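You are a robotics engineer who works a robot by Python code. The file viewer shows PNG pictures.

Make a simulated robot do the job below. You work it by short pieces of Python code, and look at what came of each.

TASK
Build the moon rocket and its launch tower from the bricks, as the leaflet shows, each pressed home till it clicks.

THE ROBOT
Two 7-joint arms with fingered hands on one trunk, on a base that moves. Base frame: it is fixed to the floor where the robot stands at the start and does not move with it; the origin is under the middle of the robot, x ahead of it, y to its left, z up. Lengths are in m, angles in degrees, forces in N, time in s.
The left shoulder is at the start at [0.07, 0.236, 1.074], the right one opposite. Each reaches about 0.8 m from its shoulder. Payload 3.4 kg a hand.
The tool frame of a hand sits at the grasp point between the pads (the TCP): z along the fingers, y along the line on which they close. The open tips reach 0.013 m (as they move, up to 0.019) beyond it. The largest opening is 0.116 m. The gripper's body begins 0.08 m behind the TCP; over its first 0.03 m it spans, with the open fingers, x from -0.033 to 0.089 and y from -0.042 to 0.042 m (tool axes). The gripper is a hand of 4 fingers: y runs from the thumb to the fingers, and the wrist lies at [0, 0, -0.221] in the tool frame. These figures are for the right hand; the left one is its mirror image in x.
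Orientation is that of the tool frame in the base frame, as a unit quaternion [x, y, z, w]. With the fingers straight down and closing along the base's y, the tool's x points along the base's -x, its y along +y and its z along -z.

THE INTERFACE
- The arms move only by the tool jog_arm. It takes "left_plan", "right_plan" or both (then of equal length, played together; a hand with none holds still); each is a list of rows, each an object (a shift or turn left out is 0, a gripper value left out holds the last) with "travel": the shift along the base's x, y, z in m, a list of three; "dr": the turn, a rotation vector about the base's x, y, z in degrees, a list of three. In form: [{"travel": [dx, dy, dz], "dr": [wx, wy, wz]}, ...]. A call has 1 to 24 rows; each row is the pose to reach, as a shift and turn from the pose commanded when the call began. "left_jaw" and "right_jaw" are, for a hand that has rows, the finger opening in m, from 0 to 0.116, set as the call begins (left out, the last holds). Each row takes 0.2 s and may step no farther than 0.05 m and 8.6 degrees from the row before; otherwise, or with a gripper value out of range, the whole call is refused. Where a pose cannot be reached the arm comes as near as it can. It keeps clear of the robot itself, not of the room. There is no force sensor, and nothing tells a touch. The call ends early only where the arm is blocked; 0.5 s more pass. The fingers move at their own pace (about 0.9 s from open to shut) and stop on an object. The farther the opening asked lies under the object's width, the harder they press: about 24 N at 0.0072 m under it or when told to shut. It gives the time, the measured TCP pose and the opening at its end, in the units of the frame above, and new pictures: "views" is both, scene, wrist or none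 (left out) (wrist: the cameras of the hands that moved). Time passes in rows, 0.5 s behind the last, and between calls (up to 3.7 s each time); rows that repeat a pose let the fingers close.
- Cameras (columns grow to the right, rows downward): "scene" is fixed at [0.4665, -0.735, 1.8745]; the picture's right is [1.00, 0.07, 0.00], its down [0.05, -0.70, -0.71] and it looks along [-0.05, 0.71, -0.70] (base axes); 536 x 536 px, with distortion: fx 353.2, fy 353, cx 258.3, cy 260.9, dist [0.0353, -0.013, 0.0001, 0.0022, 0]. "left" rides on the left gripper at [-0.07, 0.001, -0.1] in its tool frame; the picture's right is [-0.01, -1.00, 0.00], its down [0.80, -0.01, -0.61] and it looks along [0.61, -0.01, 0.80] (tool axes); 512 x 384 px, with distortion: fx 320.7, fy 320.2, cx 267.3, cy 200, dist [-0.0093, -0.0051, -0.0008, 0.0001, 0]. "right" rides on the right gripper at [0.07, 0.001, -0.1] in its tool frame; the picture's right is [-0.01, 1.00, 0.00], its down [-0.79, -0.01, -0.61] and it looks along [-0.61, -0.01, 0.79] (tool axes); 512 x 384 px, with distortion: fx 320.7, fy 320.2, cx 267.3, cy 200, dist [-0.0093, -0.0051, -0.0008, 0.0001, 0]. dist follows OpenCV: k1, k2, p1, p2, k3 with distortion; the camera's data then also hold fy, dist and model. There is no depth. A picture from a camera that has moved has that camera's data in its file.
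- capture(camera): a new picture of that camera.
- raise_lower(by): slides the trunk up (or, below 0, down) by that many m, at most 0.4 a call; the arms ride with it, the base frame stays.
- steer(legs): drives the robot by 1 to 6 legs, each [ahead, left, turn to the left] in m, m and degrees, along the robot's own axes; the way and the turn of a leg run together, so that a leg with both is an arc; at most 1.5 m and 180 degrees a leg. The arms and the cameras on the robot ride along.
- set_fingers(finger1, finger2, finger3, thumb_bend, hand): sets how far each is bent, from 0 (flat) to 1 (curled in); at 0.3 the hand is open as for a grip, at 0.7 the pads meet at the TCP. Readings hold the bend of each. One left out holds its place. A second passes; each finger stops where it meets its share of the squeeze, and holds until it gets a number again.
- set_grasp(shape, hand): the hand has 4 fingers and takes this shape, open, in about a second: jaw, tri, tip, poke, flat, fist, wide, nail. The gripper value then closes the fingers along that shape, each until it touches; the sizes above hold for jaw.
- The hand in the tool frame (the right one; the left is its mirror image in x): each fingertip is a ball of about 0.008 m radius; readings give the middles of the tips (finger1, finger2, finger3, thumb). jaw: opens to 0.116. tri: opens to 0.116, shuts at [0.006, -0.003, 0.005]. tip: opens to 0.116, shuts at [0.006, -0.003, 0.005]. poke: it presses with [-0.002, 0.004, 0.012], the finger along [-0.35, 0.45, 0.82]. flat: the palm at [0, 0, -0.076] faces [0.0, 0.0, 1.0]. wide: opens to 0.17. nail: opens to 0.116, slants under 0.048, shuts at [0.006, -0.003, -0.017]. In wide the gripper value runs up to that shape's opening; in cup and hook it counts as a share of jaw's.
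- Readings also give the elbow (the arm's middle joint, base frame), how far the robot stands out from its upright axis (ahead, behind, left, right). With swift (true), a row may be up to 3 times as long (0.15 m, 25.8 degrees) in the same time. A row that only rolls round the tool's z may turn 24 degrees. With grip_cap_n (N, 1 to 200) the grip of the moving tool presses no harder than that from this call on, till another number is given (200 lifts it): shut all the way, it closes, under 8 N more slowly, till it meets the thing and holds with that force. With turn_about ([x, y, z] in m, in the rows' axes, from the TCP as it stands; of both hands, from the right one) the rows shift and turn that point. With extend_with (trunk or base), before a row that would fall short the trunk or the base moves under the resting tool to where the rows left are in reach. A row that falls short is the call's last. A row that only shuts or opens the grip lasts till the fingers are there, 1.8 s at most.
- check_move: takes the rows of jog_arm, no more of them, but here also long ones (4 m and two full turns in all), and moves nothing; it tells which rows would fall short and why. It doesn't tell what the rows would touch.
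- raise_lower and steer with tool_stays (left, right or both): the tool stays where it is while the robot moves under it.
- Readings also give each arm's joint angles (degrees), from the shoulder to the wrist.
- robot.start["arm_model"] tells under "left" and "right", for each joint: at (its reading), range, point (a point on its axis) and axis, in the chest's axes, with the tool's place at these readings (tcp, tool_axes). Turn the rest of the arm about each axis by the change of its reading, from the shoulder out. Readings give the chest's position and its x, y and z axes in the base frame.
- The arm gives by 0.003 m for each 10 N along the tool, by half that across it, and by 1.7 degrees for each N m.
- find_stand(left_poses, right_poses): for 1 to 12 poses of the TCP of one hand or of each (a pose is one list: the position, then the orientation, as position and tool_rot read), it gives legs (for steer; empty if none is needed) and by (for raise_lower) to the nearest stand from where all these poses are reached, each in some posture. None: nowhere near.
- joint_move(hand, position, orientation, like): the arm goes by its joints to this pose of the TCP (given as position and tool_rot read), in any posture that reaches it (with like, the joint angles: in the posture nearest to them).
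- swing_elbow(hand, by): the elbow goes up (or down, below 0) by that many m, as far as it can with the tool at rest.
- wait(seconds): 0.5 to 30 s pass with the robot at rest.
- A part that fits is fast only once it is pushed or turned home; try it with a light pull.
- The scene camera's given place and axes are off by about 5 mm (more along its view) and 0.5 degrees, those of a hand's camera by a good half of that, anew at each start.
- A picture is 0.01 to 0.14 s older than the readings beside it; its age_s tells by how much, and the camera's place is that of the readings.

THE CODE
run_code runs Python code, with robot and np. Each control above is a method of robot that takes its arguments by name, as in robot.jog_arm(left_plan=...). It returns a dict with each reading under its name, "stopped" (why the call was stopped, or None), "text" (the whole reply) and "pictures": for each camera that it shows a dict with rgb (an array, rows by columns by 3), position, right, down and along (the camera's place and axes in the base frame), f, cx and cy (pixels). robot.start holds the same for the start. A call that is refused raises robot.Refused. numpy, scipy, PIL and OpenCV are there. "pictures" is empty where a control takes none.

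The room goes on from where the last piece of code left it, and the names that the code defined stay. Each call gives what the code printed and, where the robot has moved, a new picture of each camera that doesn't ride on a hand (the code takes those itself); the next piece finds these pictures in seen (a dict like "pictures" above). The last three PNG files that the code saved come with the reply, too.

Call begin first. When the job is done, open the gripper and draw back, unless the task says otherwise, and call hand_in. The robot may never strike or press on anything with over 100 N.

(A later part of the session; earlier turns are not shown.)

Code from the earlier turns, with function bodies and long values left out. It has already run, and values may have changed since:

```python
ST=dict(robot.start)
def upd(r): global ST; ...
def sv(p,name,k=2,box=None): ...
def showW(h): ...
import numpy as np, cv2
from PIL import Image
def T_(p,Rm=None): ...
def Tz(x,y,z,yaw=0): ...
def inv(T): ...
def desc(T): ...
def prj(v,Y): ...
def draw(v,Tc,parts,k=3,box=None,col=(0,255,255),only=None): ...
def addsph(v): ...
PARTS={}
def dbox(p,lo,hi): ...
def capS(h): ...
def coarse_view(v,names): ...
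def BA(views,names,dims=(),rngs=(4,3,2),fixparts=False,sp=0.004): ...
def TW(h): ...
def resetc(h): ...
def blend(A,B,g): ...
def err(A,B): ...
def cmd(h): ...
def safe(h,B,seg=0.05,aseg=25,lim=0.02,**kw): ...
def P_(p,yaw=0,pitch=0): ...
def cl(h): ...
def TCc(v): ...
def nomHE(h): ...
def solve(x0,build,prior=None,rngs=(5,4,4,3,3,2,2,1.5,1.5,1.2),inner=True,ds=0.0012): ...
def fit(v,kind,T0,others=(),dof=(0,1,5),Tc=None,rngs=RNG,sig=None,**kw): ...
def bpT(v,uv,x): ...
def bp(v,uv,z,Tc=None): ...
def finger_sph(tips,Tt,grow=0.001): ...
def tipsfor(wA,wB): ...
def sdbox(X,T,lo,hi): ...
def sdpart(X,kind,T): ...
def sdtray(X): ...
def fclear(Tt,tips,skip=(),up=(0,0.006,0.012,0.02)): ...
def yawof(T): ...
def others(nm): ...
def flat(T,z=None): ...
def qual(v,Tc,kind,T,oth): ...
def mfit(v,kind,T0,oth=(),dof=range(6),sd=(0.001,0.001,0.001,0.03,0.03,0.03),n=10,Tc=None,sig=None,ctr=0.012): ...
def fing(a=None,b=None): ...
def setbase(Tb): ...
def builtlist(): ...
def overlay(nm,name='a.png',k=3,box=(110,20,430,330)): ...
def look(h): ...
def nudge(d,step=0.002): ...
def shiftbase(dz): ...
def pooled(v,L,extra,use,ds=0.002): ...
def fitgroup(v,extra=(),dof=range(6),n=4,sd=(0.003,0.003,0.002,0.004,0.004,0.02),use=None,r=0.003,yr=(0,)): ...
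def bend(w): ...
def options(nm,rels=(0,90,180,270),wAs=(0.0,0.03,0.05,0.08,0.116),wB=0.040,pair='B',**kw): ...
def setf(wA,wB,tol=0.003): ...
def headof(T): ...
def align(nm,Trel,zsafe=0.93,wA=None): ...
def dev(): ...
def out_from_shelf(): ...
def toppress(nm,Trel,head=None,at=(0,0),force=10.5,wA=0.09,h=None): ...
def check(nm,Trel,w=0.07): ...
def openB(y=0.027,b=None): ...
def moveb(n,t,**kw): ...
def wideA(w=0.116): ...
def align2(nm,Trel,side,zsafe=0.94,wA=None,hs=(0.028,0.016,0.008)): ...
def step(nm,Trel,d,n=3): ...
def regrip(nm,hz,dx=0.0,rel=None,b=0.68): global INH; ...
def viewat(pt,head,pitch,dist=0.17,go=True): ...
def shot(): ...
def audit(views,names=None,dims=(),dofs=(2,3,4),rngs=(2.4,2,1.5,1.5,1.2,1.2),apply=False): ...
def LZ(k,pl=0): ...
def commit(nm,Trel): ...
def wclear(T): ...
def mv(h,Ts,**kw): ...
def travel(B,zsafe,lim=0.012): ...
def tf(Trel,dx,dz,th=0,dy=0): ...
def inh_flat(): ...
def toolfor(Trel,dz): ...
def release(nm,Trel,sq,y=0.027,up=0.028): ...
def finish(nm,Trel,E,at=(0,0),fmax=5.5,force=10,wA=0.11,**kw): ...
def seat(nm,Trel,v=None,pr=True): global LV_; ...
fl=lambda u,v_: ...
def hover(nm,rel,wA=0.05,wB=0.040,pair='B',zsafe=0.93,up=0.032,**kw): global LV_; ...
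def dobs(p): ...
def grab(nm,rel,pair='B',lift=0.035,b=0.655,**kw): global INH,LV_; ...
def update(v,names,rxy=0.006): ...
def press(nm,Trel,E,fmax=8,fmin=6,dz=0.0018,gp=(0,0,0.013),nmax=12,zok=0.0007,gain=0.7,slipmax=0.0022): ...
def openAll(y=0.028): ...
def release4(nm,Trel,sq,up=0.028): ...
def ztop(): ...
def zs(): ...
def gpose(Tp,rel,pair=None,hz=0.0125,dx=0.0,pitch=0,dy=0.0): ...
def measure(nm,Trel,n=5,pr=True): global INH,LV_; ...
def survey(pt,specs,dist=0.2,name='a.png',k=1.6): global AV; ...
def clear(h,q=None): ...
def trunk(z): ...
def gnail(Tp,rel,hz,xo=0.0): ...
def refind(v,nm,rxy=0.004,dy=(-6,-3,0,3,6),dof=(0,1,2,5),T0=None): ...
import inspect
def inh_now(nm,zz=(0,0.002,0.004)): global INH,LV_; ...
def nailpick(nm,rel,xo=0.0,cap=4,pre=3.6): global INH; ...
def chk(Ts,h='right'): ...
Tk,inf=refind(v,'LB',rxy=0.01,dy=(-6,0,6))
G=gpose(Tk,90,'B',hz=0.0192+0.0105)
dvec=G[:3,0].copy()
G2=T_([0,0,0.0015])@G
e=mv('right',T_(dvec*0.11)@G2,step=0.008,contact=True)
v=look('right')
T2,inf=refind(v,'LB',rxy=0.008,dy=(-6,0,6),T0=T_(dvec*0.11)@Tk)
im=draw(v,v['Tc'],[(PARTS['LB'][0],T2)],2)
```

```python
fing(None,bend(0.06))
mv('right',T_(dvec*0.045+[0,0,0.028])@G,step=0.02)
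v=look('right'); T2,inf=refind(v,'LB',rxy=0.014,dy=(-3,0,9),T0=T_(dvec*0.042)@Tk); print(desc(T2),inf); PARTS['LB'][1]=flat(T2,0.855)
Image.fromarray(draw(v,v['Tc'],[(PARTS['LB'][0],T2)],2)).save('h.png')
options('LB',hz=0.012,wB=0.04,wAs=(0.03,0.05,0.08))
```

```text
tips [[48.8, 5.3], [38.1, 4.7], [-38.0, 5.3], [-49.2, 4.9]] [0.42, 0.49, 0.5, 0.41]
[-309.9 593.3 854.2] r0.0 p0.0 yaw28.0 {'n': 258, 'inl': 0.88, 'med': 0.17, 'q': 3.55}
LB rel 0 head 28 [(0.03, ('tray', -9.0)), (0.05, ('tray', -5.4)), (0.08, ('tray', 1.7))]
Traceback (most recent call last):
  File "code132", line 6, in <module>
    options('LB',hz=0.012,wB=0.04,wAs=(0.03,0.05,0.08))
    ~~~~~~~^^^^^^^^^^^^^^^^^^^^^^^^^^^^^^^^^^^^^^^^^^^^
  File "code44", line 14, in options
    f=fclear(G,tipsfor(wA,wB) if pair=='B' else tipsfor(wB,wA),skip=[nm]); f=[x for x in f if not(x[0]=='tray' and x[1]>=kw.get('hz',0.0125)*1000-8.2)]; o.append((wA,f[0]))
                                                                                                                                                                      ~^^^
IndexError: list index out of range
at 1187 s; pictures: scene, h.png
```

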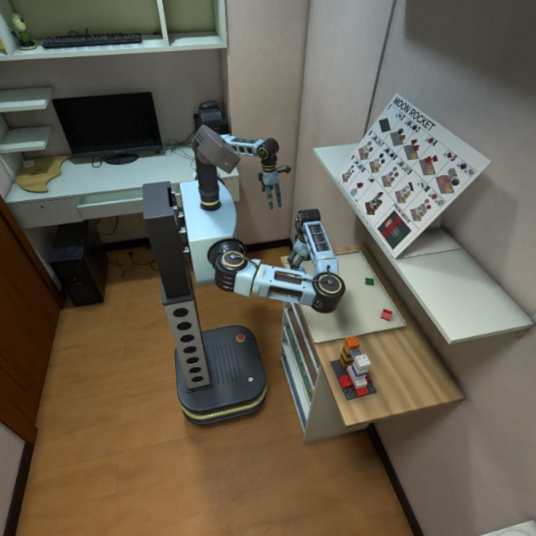

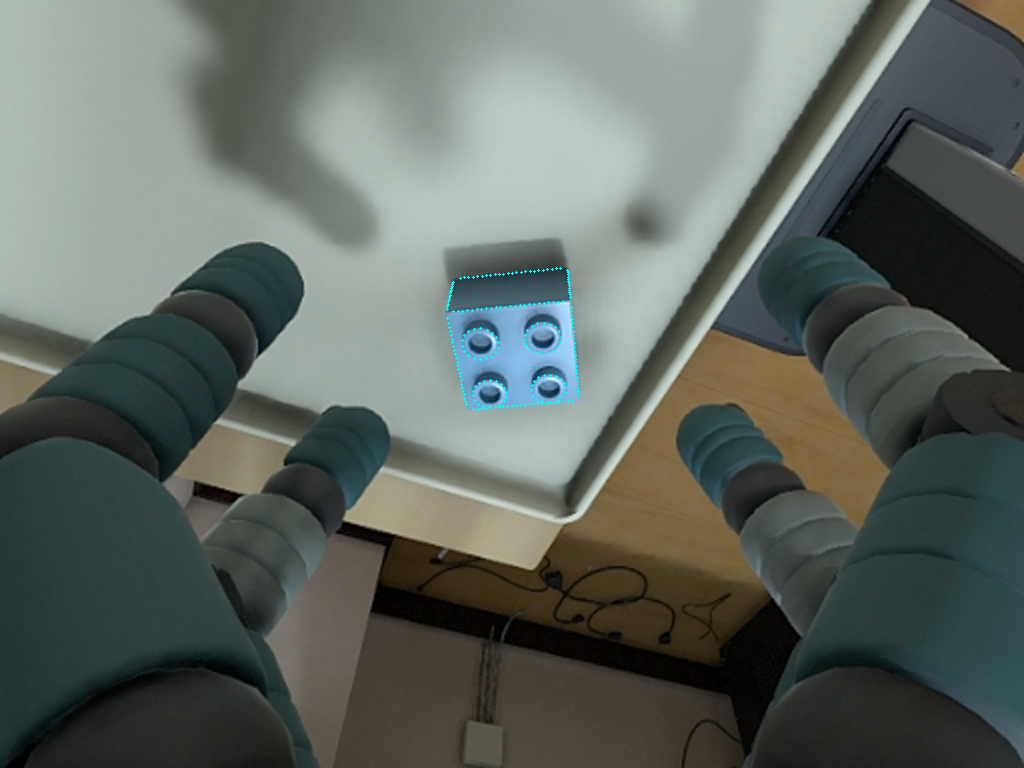

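```python
hover('LB',90,wA=0.05,wB=0.04,hz=0.012,zsafe=0.90,up=0.03)
grab('LB',90,hz=0.012,lift=0.010,b=0.638)
Tt=Tz(-0.265,0.52,0.855,-5); B=Tt@inv(inh_flat()); print(desc(B))
mv('right',T_([0,0,0.010])@B,step=0.02); e=mv('right',T_([0,0,0.0003])@B,step=0.003,contact=True); print(e.round(1))
openB(0.028); mv('right',T_([0,0,0.03])@cmd('right'),step=0.01,contact=True)
v=look('right'); T2,inf=refind(v,'LB',rxy=0.004,T0=Tt); print(desc(T2),inf); PARTS['LB'][1]=flat(T2,0.855)
Image.fromarray(draw(v,v['Tc'],[(PARTS['LB'][0],T2)],2)).save('h.png'); cl('right')
```

```text
LB [-309.3 592.7 853.6] r0.0 p0.0 yaw28.7 {'n': 256, 'inl': 0.9, 'med': 0.2, 'q': 3.63} moved [ 0.6 -0.6 -1.4  0.   0.   0.8]
right W [-0.3002  0.5783  0.9007] z [ 0.    -0.003 -1.   ] x [ 0.467 -0.884  0.003] w 0.0541 q [80.7, 29.1, -84.4, 115.0, -97.1, 94.5, 57.6] el [-0.36  0.28  1.1 ] stop None
   clear {'up': 0.123, 'fore': 0.078, 'hand': 0.078, 'cam': 0.171, 'upM': 0.091, 'foreM': 0.101}
  at grasp [-0.2  0.3 -0.   0.2 -0.1  0.1] [ 0.2 -0.4  0.7  0.  -0.  -0.7] 0.89
  tips [[34.7, 4.1], [22.2, 5.7], [-22.0, 5.1], [-34.2, 5.6]] [0.51, 0.6, 0.6, 0.52]
  tips [[34.7, 4.1], [20.7, 6.1], [-21.6, 6.4], [-34.2, 5.6]] [0.51, 0.6, 0.6, 0.52]
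  held [-18.4 -0.1 16.9] r179.4 p-0.1 yaw-89.8 {'n': 238, 'inl': 0.89, 'med': 0.19, 'sd': [0.1, 0.2, 0.3, 5.7, 8.4, 5.9], 'q': 3.55}
[-266.6 501.5 871.8] r-180.0 p0.1 yaw-94.8
[-0.3  1.2  0.4  0.  -0.   0.2]
   opened 1 [ 31.7 -32. ]
[-265.3 520.0 855.0] r0.0 p0.0 yaw-5.0 {'n': 254, 'inl': 0.93, 'med': 0.14, 'q': 3.38}
right W [-0.2668  0.5028  0.902 ] z [ 0.001  0.003 -1.   ] x [-0.08  -0.997 -0.003] w 0.0541 q [79.9, 42.7, -82.4, 115.7, -96.5, 93.7, 77.0] el [-0.39  0.22  1.11] stop None
   clear {'up': 0.151, 'fore': 0.052, 'hand': 0.052, 'cam': 0.175, 'upM': 0.09, 'foreM': 0.1}
at 1199 s; pictures: scene, g.png, h.png
```

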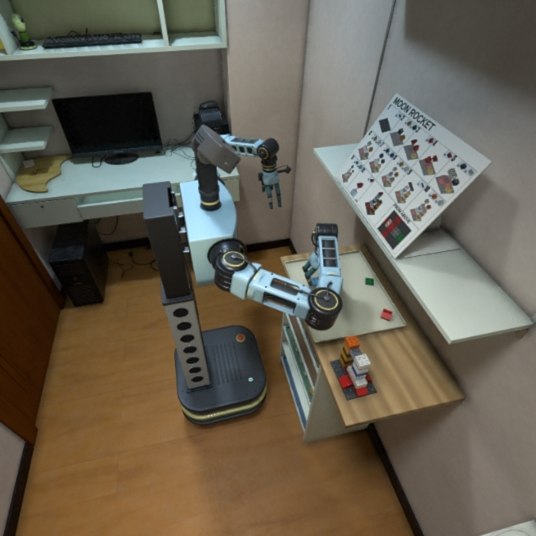

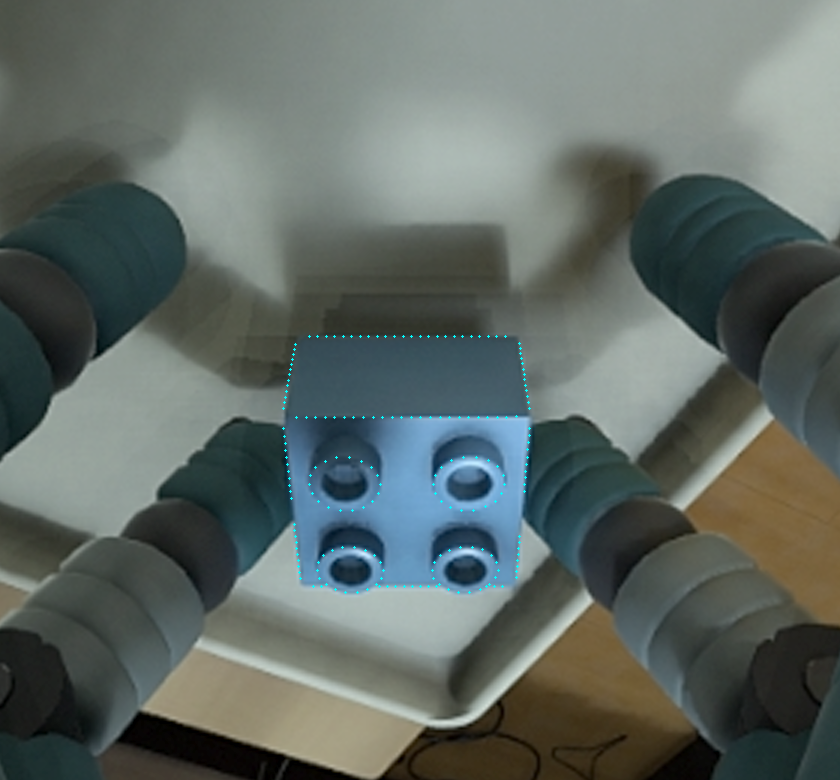

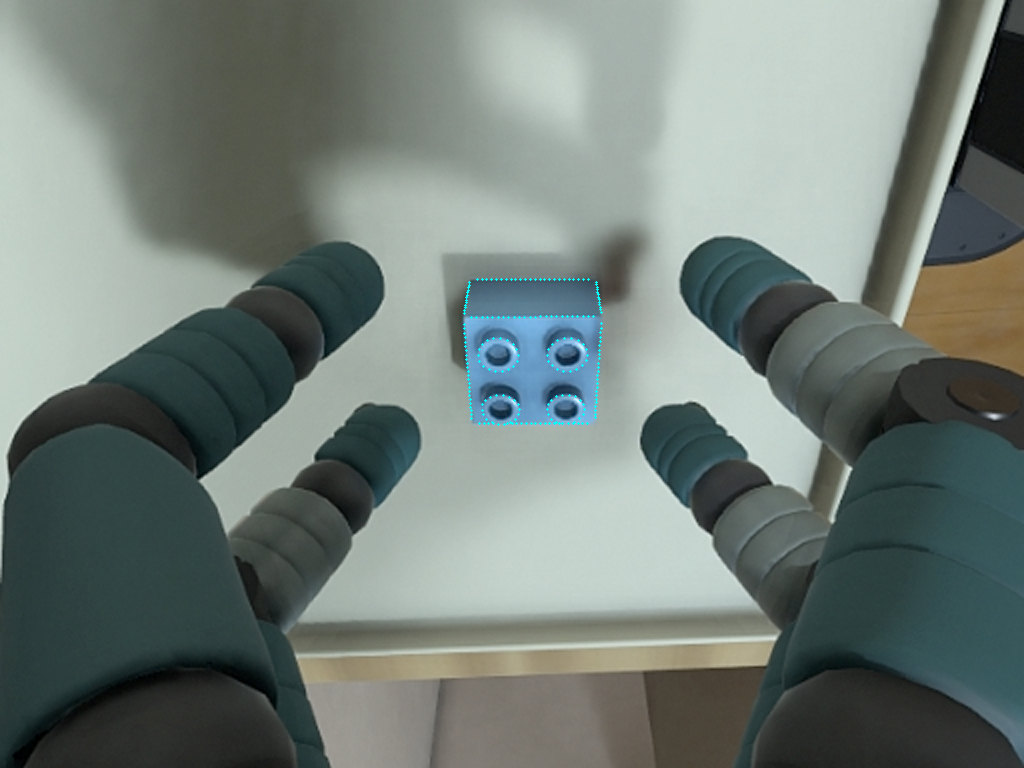

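```python
mv('right',P_([-0.262,0.50,0.91],40,0)); upd(robot.set_grasp(shape='nail',hand='right')); mv('right',cmd('right'),jaw=0.042,hold=6,contact=True)
G=gnail(PARTS['G'][1],270,0.035,-0.019); print(desc(G),headof(G),wclear(G))
chk([P_([-0.20,0.49,0.89],10,0),G,gnail(PARTS['G'][1],270,0.005,-0.019)])
safe('right',P_([-0.22,0.49,0.89],10,0),seg=0.05,lim=0.012); cl('right')
safe('right',G,seg=0.04,lim=0.012); cl('right')
v=look('right'); Tk,inf=refind(v,'G',rxy=0.006,dy=(-4,0,4)); print(desc(Tk),inf)
Image.fromarray(draw(v,v['Tc'],[(PARTS['G'][0],Tk)],2)).save('h.png')
```

```text
[-79.0 488.2 875.1] r180.0 p0.0 yaw155.2 -24.807294160256838 0.03102611039471477
every row is in reach
right fingertips at the last pose, as now bent (base frame): [[0.8, 0.247, 0.86], [0.838, 0.242, 0.86], [0.831, 0.188, 0.86], [0.795, 0.193, 0.86]]
right W [-0.2207  0.4906  0.8898] z [-0.    -0.004 -1.   ] x [-0.984 -0.176  0.001] w 0.043 q [78.1, 40.0, -81.2, 104.5, -98.7, 93.3, 143.6] el [-0.38  0.23  1.1 ] stop None
   clear {'up': 0.149, 'fore': 0.037, 'hand': 0.037, 'cam': 0.196, 'upM': 0.083, 'foreM': 0.093}
right W [-0.0796  0.4889  0.8752] z [ 0.  0. -1.] x [-0.907  0.42   0.   ] w 0.043 q [80.3, 18.4, -80.3, 56.5, -101.5, 90.2, 152.3] el [-0.34  0.33  1.1 ] stop None
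   clear {'up': 0.112, 'fore': 0.035, 'hand': 0.035, 'cam': 0.133, 'upM': 0.118, 'foreM': 0.128}
[-60.6 478.7 854.7] r0.0 p0.0 yaw65.3 {'n': 230, 'inl': 0.91, 'med': 0.18, 'q': 2.81}
at 1211 s; pictures: scene, h.png
```

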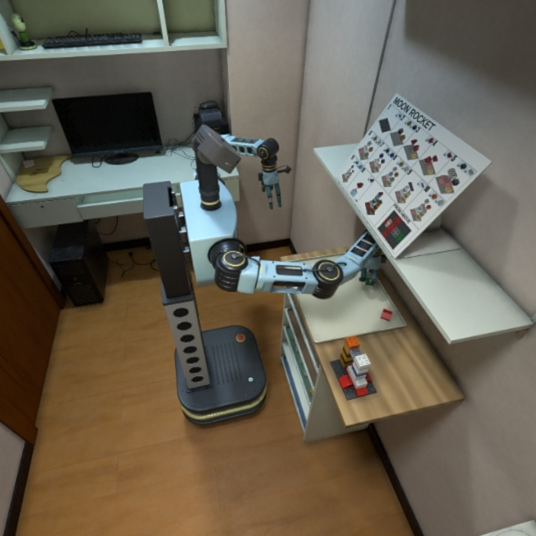

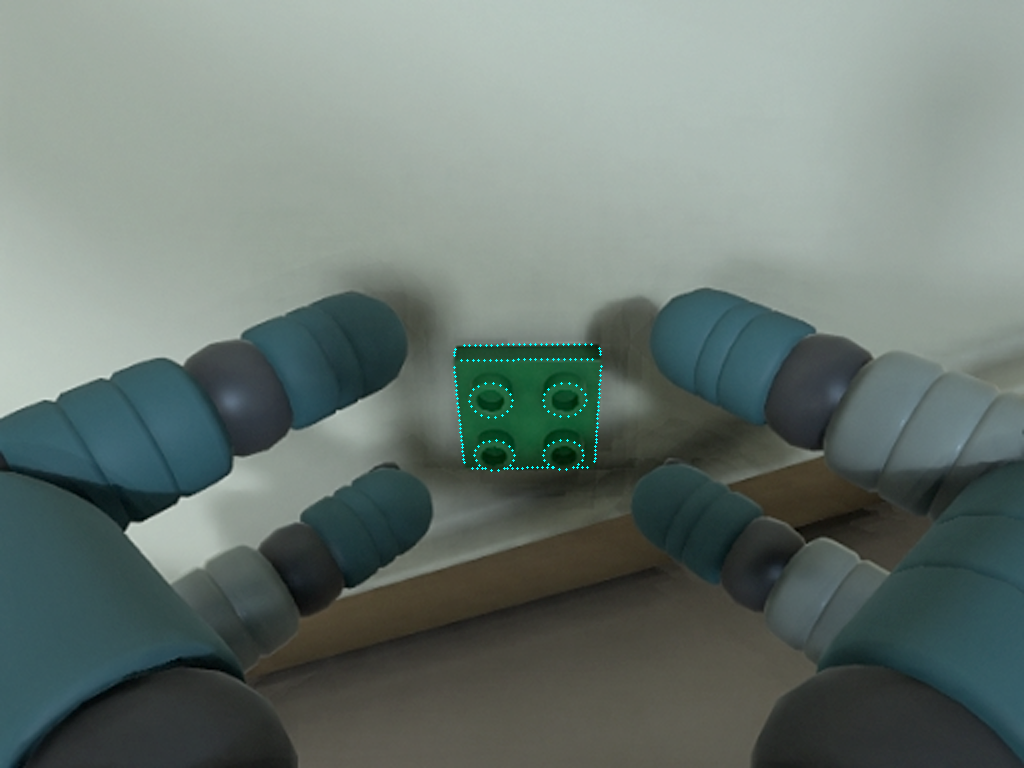

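```python
PARTS['G'][1]=flat(Tk,0.8552)
print(fclear(gnail(PARTS['G'][1],270,0.0085,-0.019),np.array(ST['right_fingertips']),skip=['G']))
nailpick('G',270,xo=-0.019,cap=3,pre=3.4); cl('right')
```

```text
[('tray', 0.2)]
[-62.0 478.7 853.9] r0.0 p0.0 yaw65.5 {'n': 229, 'inl': 0.87, 'med': 0.18, 'q': 2.55}
[ 1.3 -0.2  3.1 -0.2 -0.3  0.2]
[ 1.6  1.3  1.4 -0.2 -0.3  0.2] [[6.8, -17.8], [21.3, -17.9], [-21.2, -17.7], [-6.2, -18.3]]
[ 0.3  0.6  0.6 -0.2 -0.2  0.2] [[6.8, -17.8], [19.8, -18.1], [-19.9, -17.8], [-6.2, -18.3]]
[ 0.8  0.2 -1.8 -0.2 -0.2  0.2] [[6.8, -17.8], [17.9, -17.8], [-18.3, -18.1], [-6.2, -18.3]]
[ 0.7  1.2  0.5 -0.2 -0.2  0.2] [[6.3, -16.8], [18.3, -17.7], [-17.7, -17.3], [-5.2, -16.7]]
inh [-18.6 -0.1 -4.0] r-179.9 p-0.2 yaw89.5 0.87 z 860.0 [[6.3, -16.8], [18.3, -17.7], [-17.7, -17.3], [-5.2, -16.7]]
right W [-0.0786  0.4878  0.8565] z [ 0.003 -0.003 -1.   ] x [-0.911  0.413 -0.004] w 0.0033 q [78.6, 17.8, -81.0, 55.0, -102.2, 88.1, 151.1] el [-0.34  0.33  1.1 ] stop None
   clear {'up': 0.116, 'fore': 0.033, 'hand': 0.033, 'cam': 0.131, 'upM': 0.115, 'foreM': 0.125}
at 1219 s; pictures: scene, b.png
```

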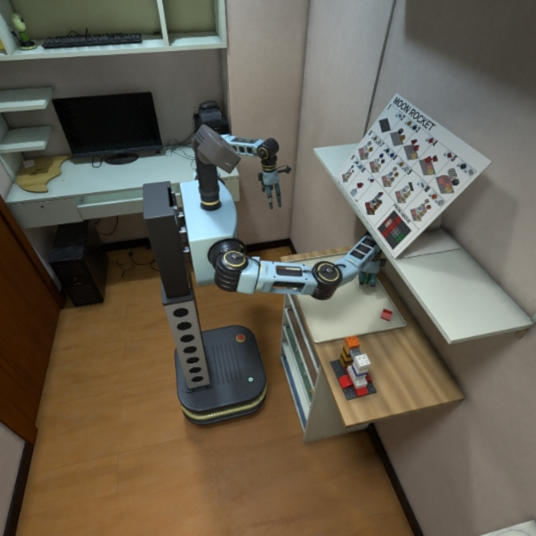

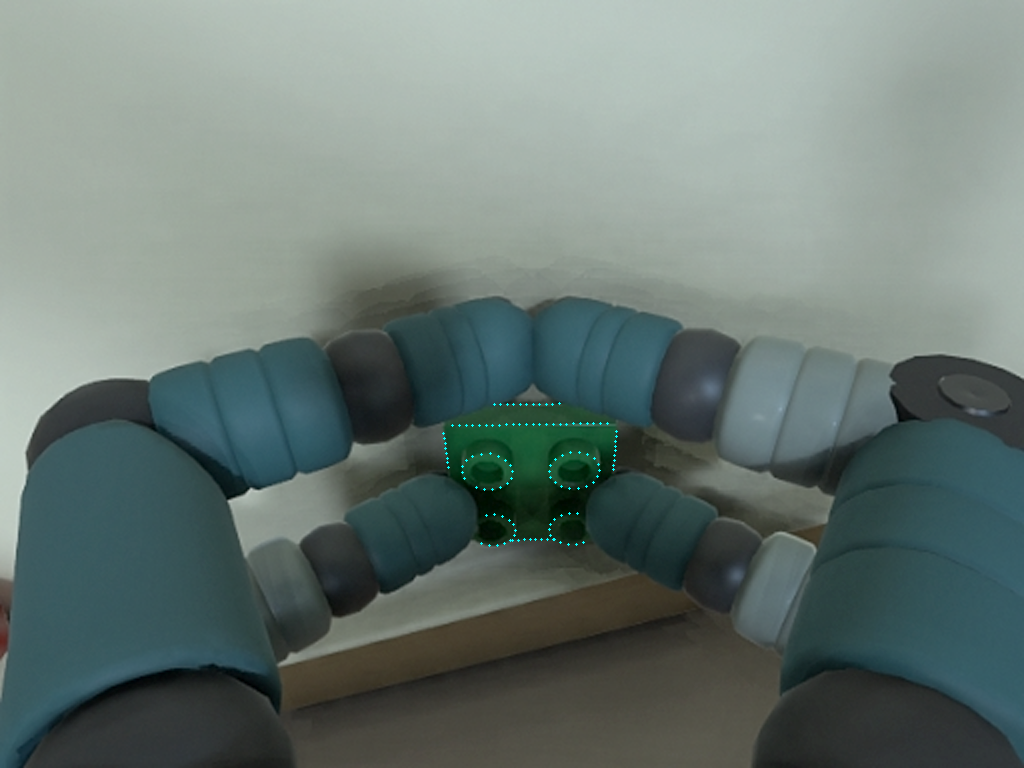

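```python
TL=PARTS['LB'][1]@Tz(0,0,0.0192,90)
def forG(T): return T@inv(inh_flat())
mv('right',T_([0,0,0.003])@cmd('right'),step=0.003,contact=True)
mv('right',forG(T_([0.09,0,-0.011])@TL),step=0.008,astep=2,contact=True); inh_now('G')
mv('right',forG(T_([0.09,0,0.012])@TL),step=0.005,contact=True)
mv('right',forG(T_([0.03,0,0.012])@TL),step=0.008,contact=True); inh_now('G')
v=LV_; T2,inf=mfit(v,'b22' if PARTS['LB'][0]=='b22' else PARTS['LB'][0],PARTS['LB'][1],[tuple(PARTS['G'])],dof=(0,1,2,5),n=8); print(desc(T2),inf)
Image.fromarray(draw(v,v['Tc'],[(PARTS['LB'][0],T2),tuple(PARTS['G'])],2)).save('b.png'); cl('right')
```

```text
inh [-19.4 -0.2 -3.4] r-179.9 p-0.1 yaw89.9 0.79 z 862.5 [[6.3, -16.8], [18.3, -17.7], [-17.7, -17.3], [-5.2, -16.7]]
inh [-19.4 -0.2 -3.3] r-179.9 p-0.4 yaw90.0 0.88 z 886.1 [[6.3, -16.8], [18.3, -17.7], [-17.7, -17.3], [-5.2, -16.7]]
[-265.5 519.6 853.7] r0.0 p0.0 yaw-5.1 {'n': 135, 'inl': 0.98, 'med': 0.17, 'sd': [0.2, 0.1, 0.4, 6.9], 'q': 3.06}
right W [-0.2543  0.5223  0.8834] z [ 0.001 -0.006 -1.   ] x [-0.996  0.085 -0.001] w 0.0032 q [75.6, 37.0, -80.8, 110.3, -101.0, 94.5, 167.0] el [-0.38  0.24  1.09] stop None
   clear {'up': 0.149, 'fore': 0.057, 'hand': 0.057, 'cam': 0.22, 'upM': 0.074, 'foreM': 0.084}
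at 1227 s; pictures: scene, b.png
```

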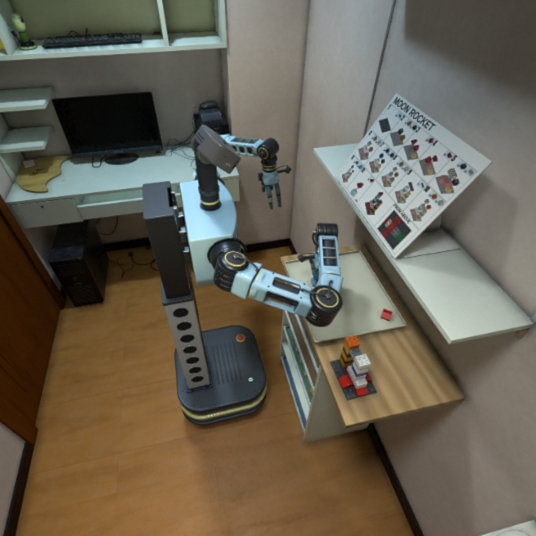

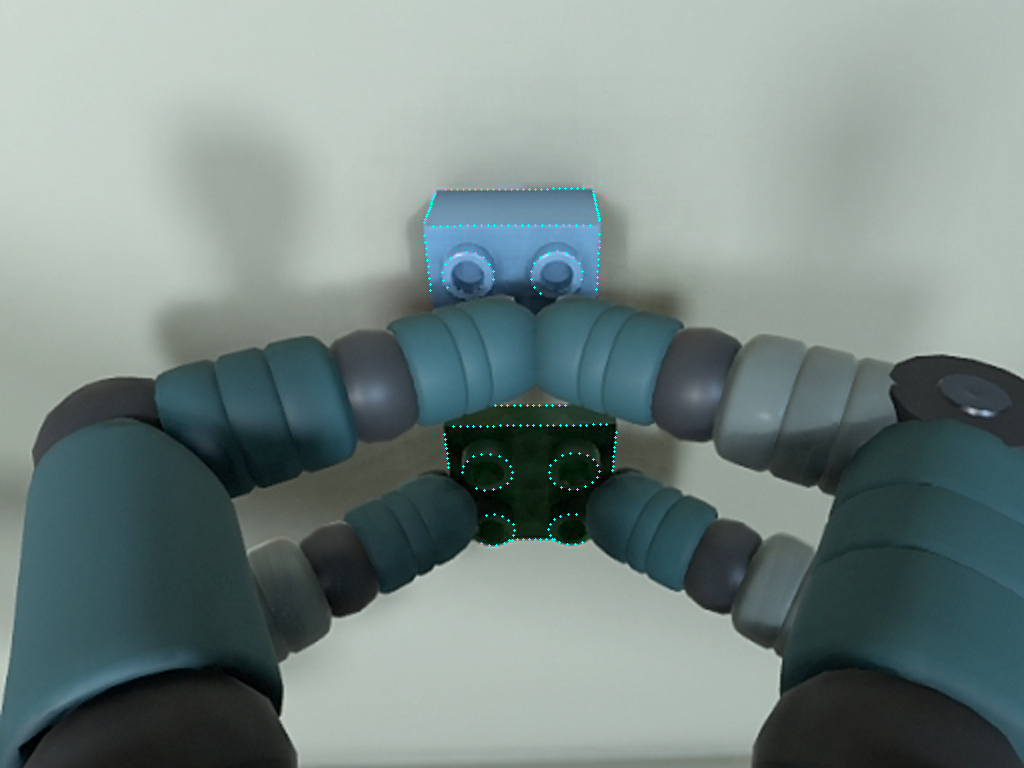

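```python
TL=flat(T2,0.8543)@Tz(0,0,0.0192,90)
chk([forG(T_([0,0,0.010])@TL),forG(T_([0,0,0.004])@TL)])
mv('right',forG(T_([0,0,0.010])@TL),step=0.008,contact=True)
e=mv('right',forG(T_([0,0,0.0046])@TL),step=0.002,contact=True); print(e.round(1)); inh_now('G',(-0.001,0))
mv('right',cmd('right'),jaw=0.046,hold=12,contact=True); print(ST['right_fingertips'])
assert min(ST['right_fingertips'][1][1],-ST['right_fingertips'][2][1])>0.026
mv('right',T_([0,0,0.040])@cmd('right'),step=0.008,contact=True,grip_cap_n=200)
upd(robot.set_grasp(shape='jaw',hand='right')); setf(0.06,0.042)
v=look('right'); TLb,inf=mfit(v,PARTS['LB'][0],PARTS['LB'][1],[(PARTS['G'][0],T_([0,0,0.004])@TL)],dof=(0,1,2,5),n=8); print(desc(TLb),inf)
Tg,inf=mfit(v,PARTS['G'][0],TLb@Tz(0,0,0.0192+0.004,90),[(PARTS['LB'][0],TLb)],n=8); print(desc(Tg),inf, desc(inv(TLb)@Tg))
Image.fromarray(draw(v,v['Tc'],[(PARTS['LB'][0],TLb),(PARTS['G'][0],Tg)],3,(130,60,410,320))).save('b.png')
```

```text
every row is in reach
right fingertips at the last pose, as now bent (base frame): [[0.59, 0.19, 0.891], [0.625, 0.209, 0.892], [0.632, 0.174, 0.892], [0.592, 0.179, 0.891]]
[ 0.5  0.8  1.3  0.  -0.1  0.1]
inh [-19.1 -0.2 -3.5] r-179.8 p-0.3 yaw89.9 0.83 z 878.3 [[6.3, -16.8], [18.3, -17.7], [-17.7, -17.3], [-5.2, -16.7]]
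[[0.0182, 0.0267, -0.0139], [-0.0185, 0.0282, -0.0142], [-0.0186, -0.0277, -0.0136], [0.0195, -0.0278, -0.0135]]
[-266.0 519.5 854.9] r0.0 p0.0 yaw-6.7 {'n': 77, 'inl': 0.88, 'med': 0.22, 'sd': [0.4, 0.2, 0.9, 12.7], 'q': 3.6}
[-265.9 519.6 877.3] r-1.3 p-0.2 yaw83.6 {'n': 238, 'inl': 0.85, 'med': 0.21, 'sd': [0.1, 0.3, 0.5, 10.2, 14.5, 7.1], 'q': 2.95} [0.1 0.1 22.4] r-1.3 p-0.2 yaw90.4
at 1238 s; pictures: scene, b.png
```

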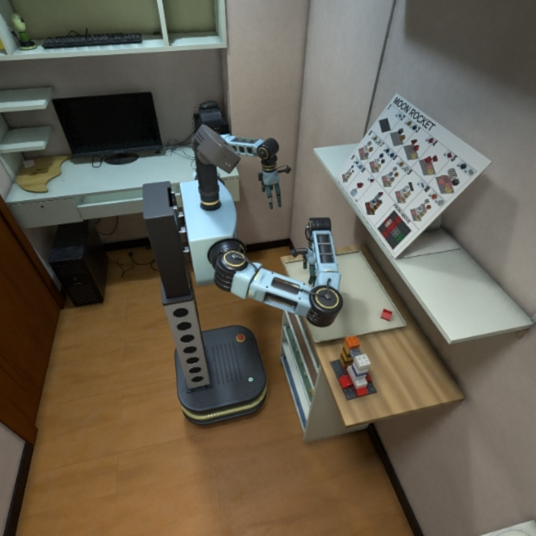

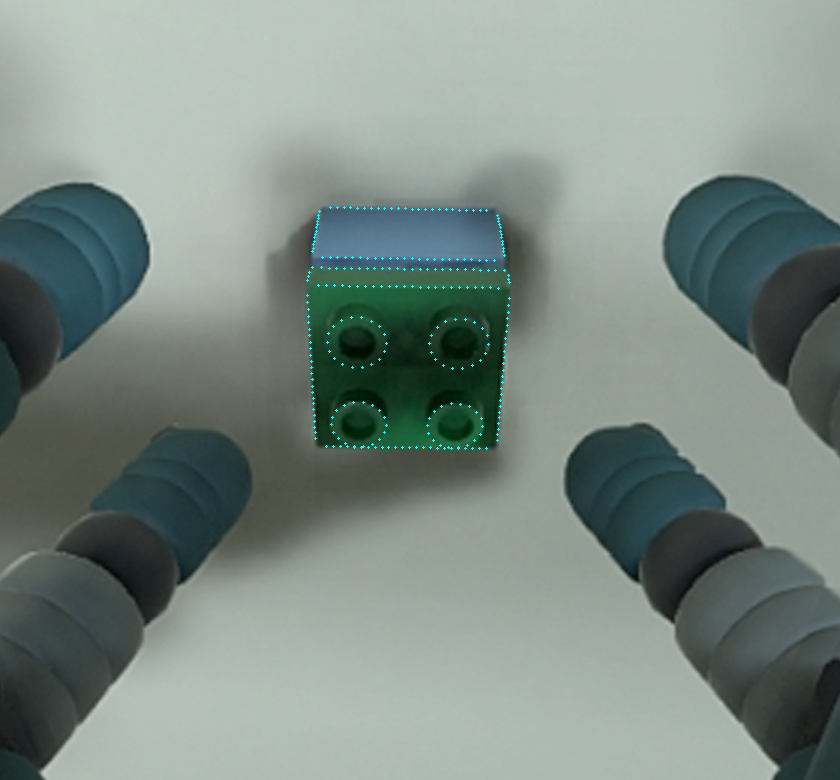

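```python
PARTS['LB'][1]=flat(TLb,0.855); PARTS['G'][1]=flat(Tg,0.8778)
G=gpose(PARTS['G'][1],0,'B',hz=0.0038); print(desc(G))
mv('right',T_([0,0,0.022])@G,step=0.02); setf(0.09,0.041)
v=look('right'); Tg,inf=refind(v,'G',rxy=0.004,dy=(-3,0,3)); print(desc(Tg),inf); PARTS['G'][1]=Tg
G=gpose(Tg,0,'B',hz=0.0038); mv('right',T_([0,0,0.008])@G,step=0.007,contact=True); e=mv('right',G,step=0.004,contact=True); print(e.round(1))
v=look('right'); Tg,inf=mfit(v,'p22' if PARTS['G'][0]=='p22' else PARTS['G'][0],Tg,[tuple(PARTS['LB'])],dof=(0,1,2,5),n=8); G=gpose(Tg,0,'B',hz=0.0038); print(desc(Tg),inf['inl'],err(cmd('right'),G).round(1))
mv('right',G,contact=True); INH=inv(cmd('right'))@Tg
fing(None,0.60); inh_now('G',(0,)); fing(None,0.622); inh_now('G',(0,0.001))
```

```text
[-268.0 500.5 886.1] r180.0 p0.0 yaw-96.4
[-266.4 520.2 878.4] r0.0 p0.0 yaw85.2 {'n': 233, 'inl': 0.85, 'med': 0.22, 'q': 3.56}
[ 0.8 -0.8  0.2  0.  -0.   0.1]
[-266.5 520.4 877.8] r0.0 p0.0 yaw84.6 0.76 [-0.2  0.2 -0.6  0.  -0.  -0.6]
  tips [[52.9, 5.2], [22.5, 4.6], [-23.0, 5.5], [-52.6, 5.3]] [0.39, 0.6, 0.6, 0.39]
inh [-19.2 -0.4 7.9] r176.5 p0.2 yaw-179.5 0.86 z 878.3 [[52.9, 5.2], [22.5, 4.6], [-23.0, 5.5], [-52.6, 5.3]]
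  tips [[52.9, 5.2], [22.5, 4.6], [-20.8, 6.6], [-52.6, 5.3]] [0.39, 0.6, 0.61, 0.39]
inh [-19.1 0.3 8.5] r179.5 p-0.1 yaw-179.7 0.9 z 877.6 [[52.9, 5.2], [22.5, 4.6], [-20.8, 6.6], [-52.6, 5.3]]
at 1246 s; pictures: scene, b.png
```

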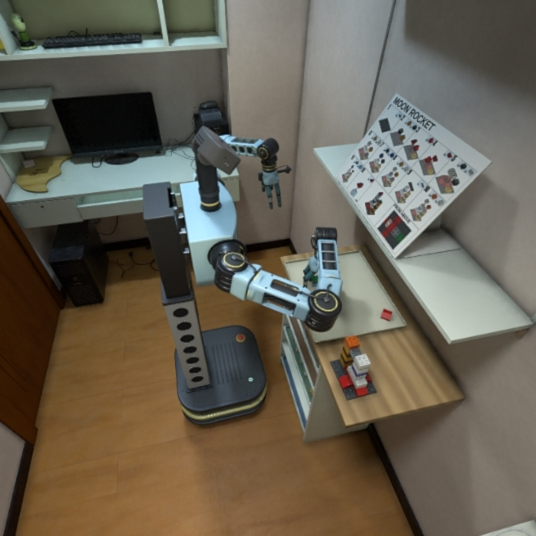

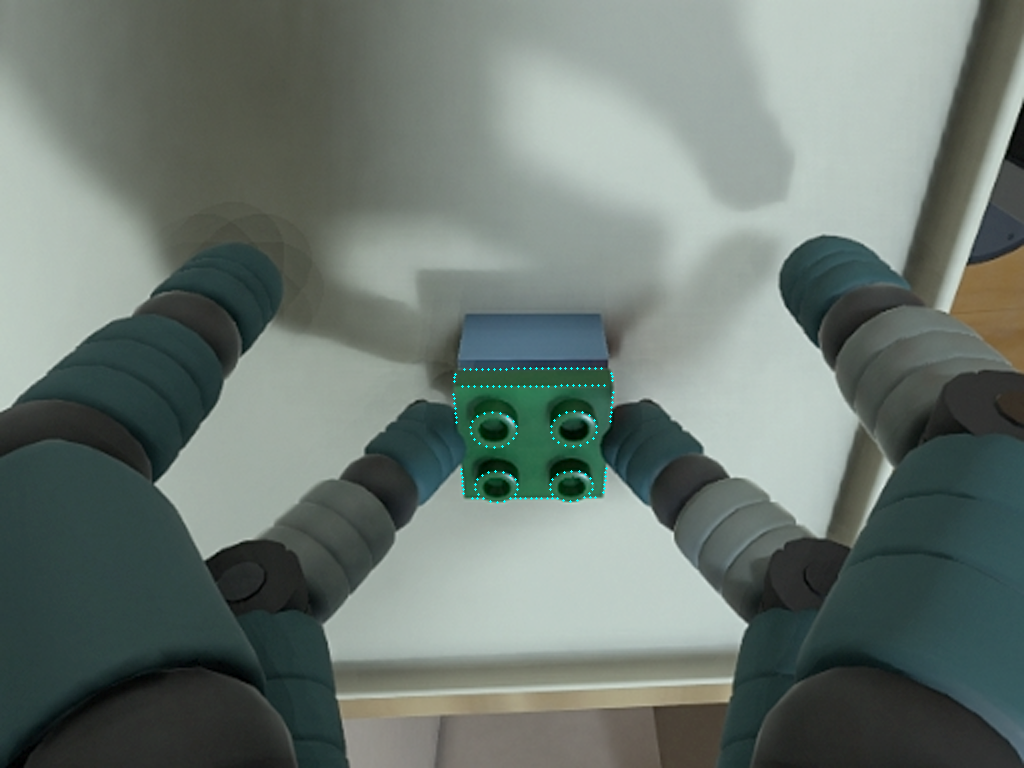

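```python
mv('right',T_([0,0,0.008])@cmd('right'),step=0.003,contact=True); inh_now('G',(0,0.002))
T2,inf=refind(LV_,'LB',rxy=0.003,dy=(-3,0,3)); print('LB',desc(T2),inf); sv(LV_,'a.png')
A=T_([0,-0.07,0])@cmd('right'); mv('right',A,step=0.015,contact=True)
mv('right',[T_([0.02,0,0])@A,A,T_([0,-0.03,0.004])@A,A],contact=True,step=0.03); upd(robot.wait(seconds=3)); inh_now('G',(0,0.002))
```

```text
inh [-19.3 0.4 8.9] r179.0 p0.1 yaw-179.6 0.89 z 885.2 [[52.9, 5.2], [22.5, 4.6], [-20.8, 6.6], [-52.6, 5.3]]
LB [-267.5 521.7 859.2] r0.0 p0.0 yaw0.4 {'n': 78, 'inl': 0.36, 'med': 0.65, 'q': 2.24}
inh [-19.2 0.4 8.9] r179.2 p-0.0 yaw-179.6 0.89 z 885.3 [[52.9, 5.2], [22.5, 4.6], [-20.8, 6.6], [-52.6, 5.3]]
at 1254 s; pictures: scene, a.png, b.png
```

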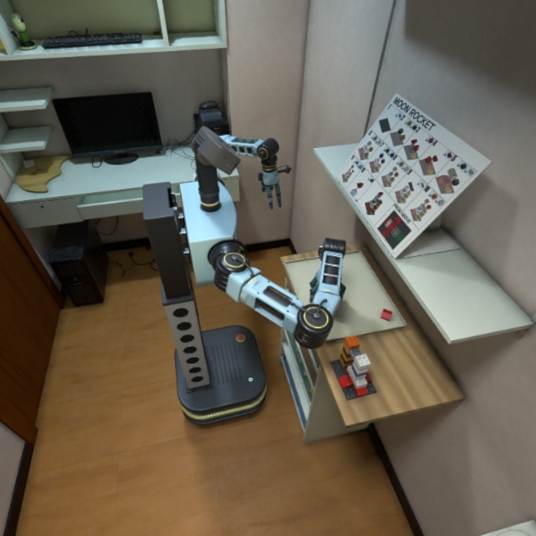

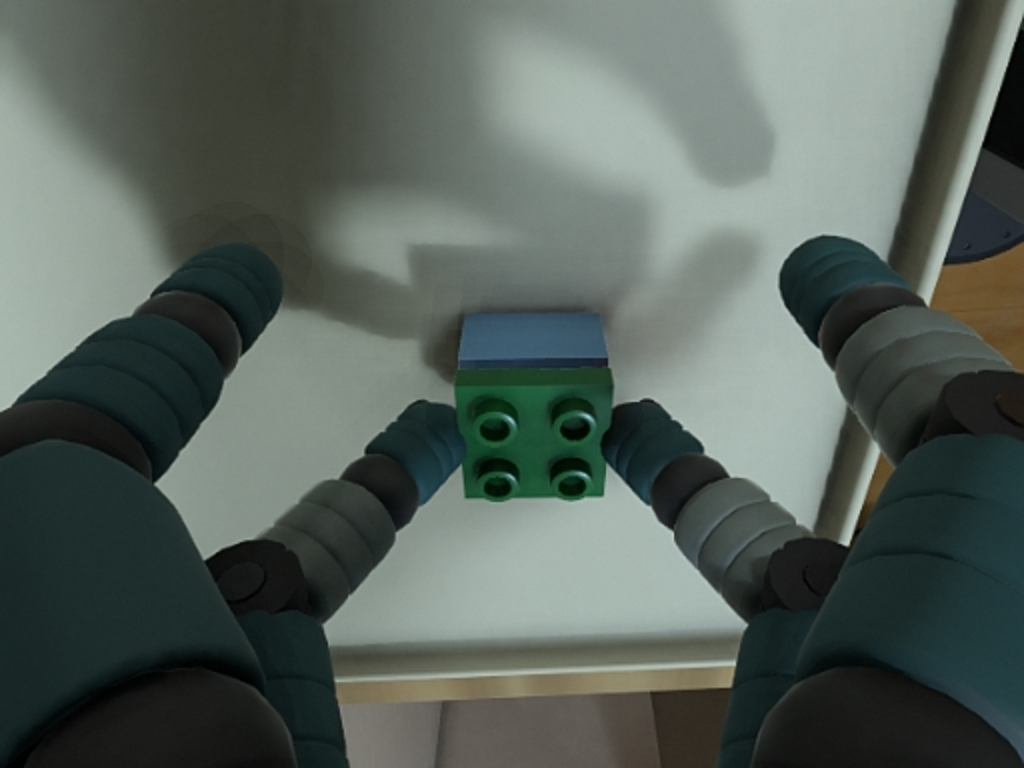

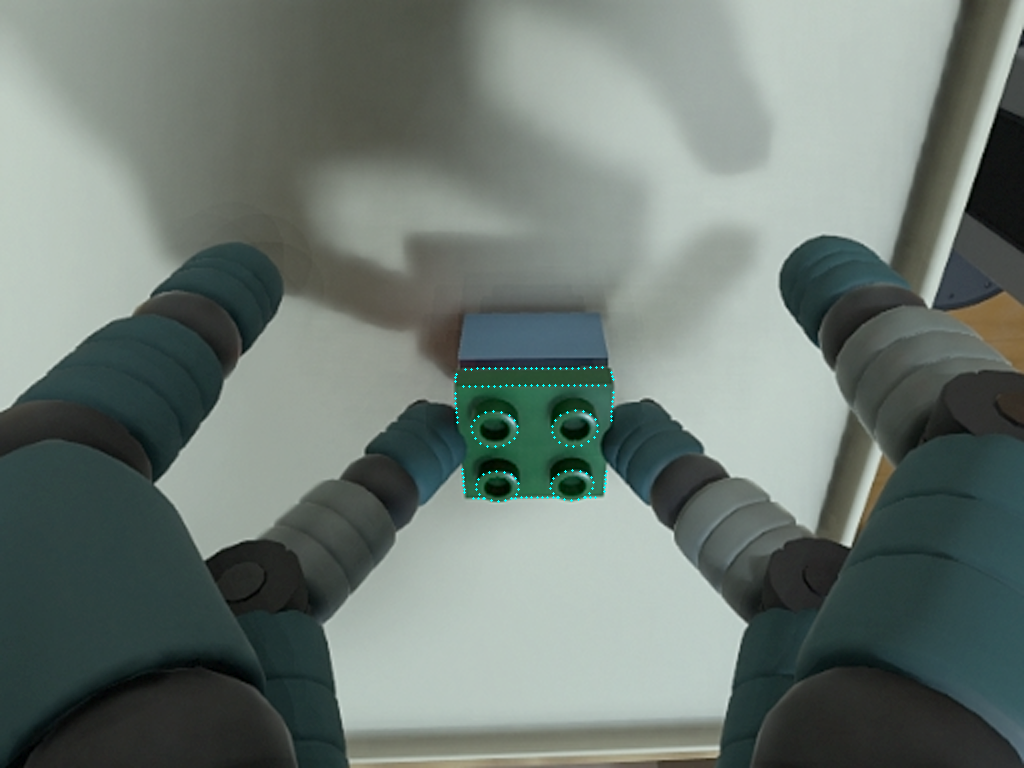

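```python
def both(v=None,name='b.png'):
    global INH,LBrel
    v=v or look('right')
    Tg,i1=mfit(v,PARTS['G'][0],cmd('right')@INH,n=6); INH=inv(cmd('right'))@Tg; PARTS['G'][1]=Tg
    Tl,i2=mfit(v,PARTS['LB'][0],Tg@LBrel,[(PARTS['G'][0],Tg)],n=8,sd=(0.0007,0.0007,0.0007,0.04,0.01,0.01),sig=(0.001,0.002,0.002,0.1,0.02,0.02)); LBrel=inv(Tg)@Tl
    print('G inh',desc(INH),i1['inl'],'| LB rel',desc(LBrel),i2['inl'],'| LB',desc(Tl),'dev',dev()[:3].round(1))
    Image.fromarray(draw(v,v['Tc'],[(PARTS['G'][0],Tg),(PARTS['LB'][0],Tl)],2.5,(120,0,512,340))).save(name); return v
LBrel=Tz(0,0,-0.0225,0)
both()
Tg=Tz(-0.354+0.0158+0.006,0.45,0.855+0.003+0.0226,89.5)
mv('right',forG(T_([0,0,0.003])@Tg),step=0.012,contact=True); mv('right',forG(Tg),step=0.003,contact=True); v0=both(); cl('right')
```

```text
G inh [-19.2 0.4 8.8] r179.2 p-0.0 yaw-179.6 0.88 | LB rel [0.1 0.0 -22.9] r0.1 p0.4 yaw0.5 0.99 | LB [-266.5 450.5 862.4] r-0.7 p0.4 yaw84.7 dev [ 0.   0.7 -0.6]
G inh [-19.2 0.4 8.8] r179.4 p-0.2 yaw-179.7 0.87 | LB rel [0.2 0.1 -23.0] r0.4 p0.3 yaw0.5 0.97 | LB [-332.0 450.1 857.7] r-0.0 p0.5 yaw90.1 dev [ 1.1 -0.3  0.2]
right W [-0.3306  0.4304  0.8896] z [-0.004  0.002 -1.   ] x [-0.003 -1.    -0.002] w 0.0901 q [74.9, 63.2, -81.6, 134.0, -98.4, 90.9, 70.4] el [-0.46  0.15  1.11] stop None
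   clear {'up': 0.217, 'fore': 0.108, 'hand': 0.108, 'cam': 0.212, 'upM': 0.14, 'foreM': 0.126}
at 1256 s; pictures: scene, b.png
```

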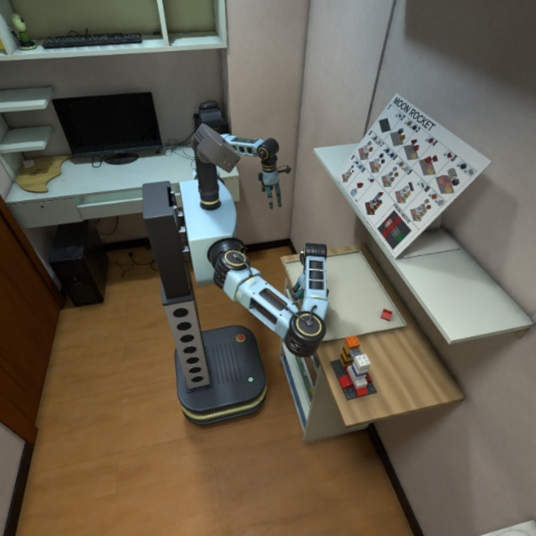

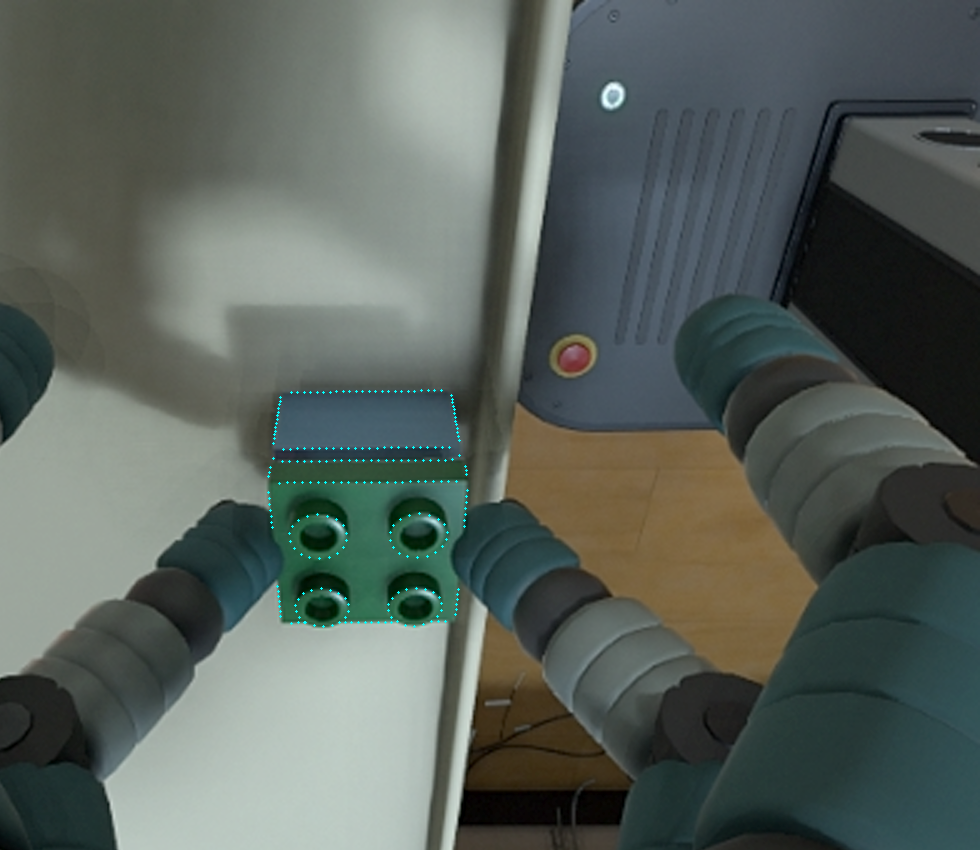

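```python
def rimn(v):
    g=v['rgb'].astype(float); out=[]
    for r in (30,60,90):
        row=g[r-2:r+3].mean(0); y=row[:,0]+row[:,1]-1.2*row[:,2]; d=y[280:380]-y[283:383]; c=280+np.argmax(d)+1.5
        K=v['Tc']; dirn=K[:3,:3]@np.array([(c-267.3)/320.7,(r-200)/320.2,1]); s=(0.864-K[2,3])/dirn[2]; out.append(K[0,3]+s*dirn[0])
    return np.round(np.array(out)*1000,1)
print('rim',rimn(v0))
for i in range(6):
    mv('right',T_([-0.002 if i<2 else -0.0013,0,0])@cmd('right'),contact=True,step=0.001); v=both(); print('   rim',rimn(v))
    if abs(err(np.eye(4),LBrel)[3])>2.5: break
```

```text
rim [-360.1 -359.9 -359.4]
G inh [-19.2 0.4 8.8] r179.4 p-0.2 yaw-179.7 0.86 | LB rel [0.0 -0.1 -22.6] r-0.4 p0.1 yaw-0.0 1.0 | LB [-333.8 449.9 858.1] r-0.8 p0.3 yaw89.6 dev [ 0.9 -0.5  0.1]
   rim [-361.  -360.8 -360.7]
G inh [-19.2 0.5 8.8] r179.6 p-0.0 yaw-179.8 0.86 | LB rel [0.0 -0.1 -22.8] r-0.0 p0.3 yaw0.2 0.99 | LB [-336.0 450.0 857.9] r-0.2 p0.3 yaw89.9 dev [ 1.  -0.3 -0.3]
   rim [-360.6 -360.3 -359.9]
G inh [-19.4 0.4 8.9] r179.5 p0.0 yaw-179.7 0.84 | LB rel [-0.0 0.0 -22.8] r0.2 p0.4 yaw0.4 0.97 | LB [-337.3 450.1 857.7] r-0.1 p0.4 yaw90.0 dev [0.6 0.1 0.6]
   rim [-360.8 -360.8 -360.4]
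G inh [-19.3 0.4 8.8] r179.3 p-0.1 yaw-179.5 0.88 | LB rel [-0.2 0.1 -22.4] r0.0 p0.2 yaw0.4 1.0 | LB [-338.5 449.8 858.2] r-0.5 p0.2 yaw89.8 dev [ 0.9 -0.5  1.4]
   rim [-360.7 -360.3 -360.2]
G inh [-19.2 0.4 8.8] r179.3 p-0.1 yaw-179.6 0.86 | LB rel [-0.1 -0.0 -22.4] r0.2 p-0.0 yaw0.2 1.0 | LB [-339.8 449.8 858.3] r-0.4 p0.1 yaw89.7 dev [ 1.3 -0.3  0.8]
   rim [-361.3 -361.2 -360.7]
G inh [-19.4 -0.0 9.0] r179.4 p0.0 yaw-179.6 0.88 | LB rel [-0.8 -2.0 -22.9] r-4.6 p1.2 yaw0.2 1.0 | LB [-338.7 449.4 857.5] r-5.0 p1.2 yaw89.7 dev [ 1.4 -0.9 -0.3]
   rim [-353.5 -361.4 -360.5]
at 1260 s; pictures: scene, b.png
```

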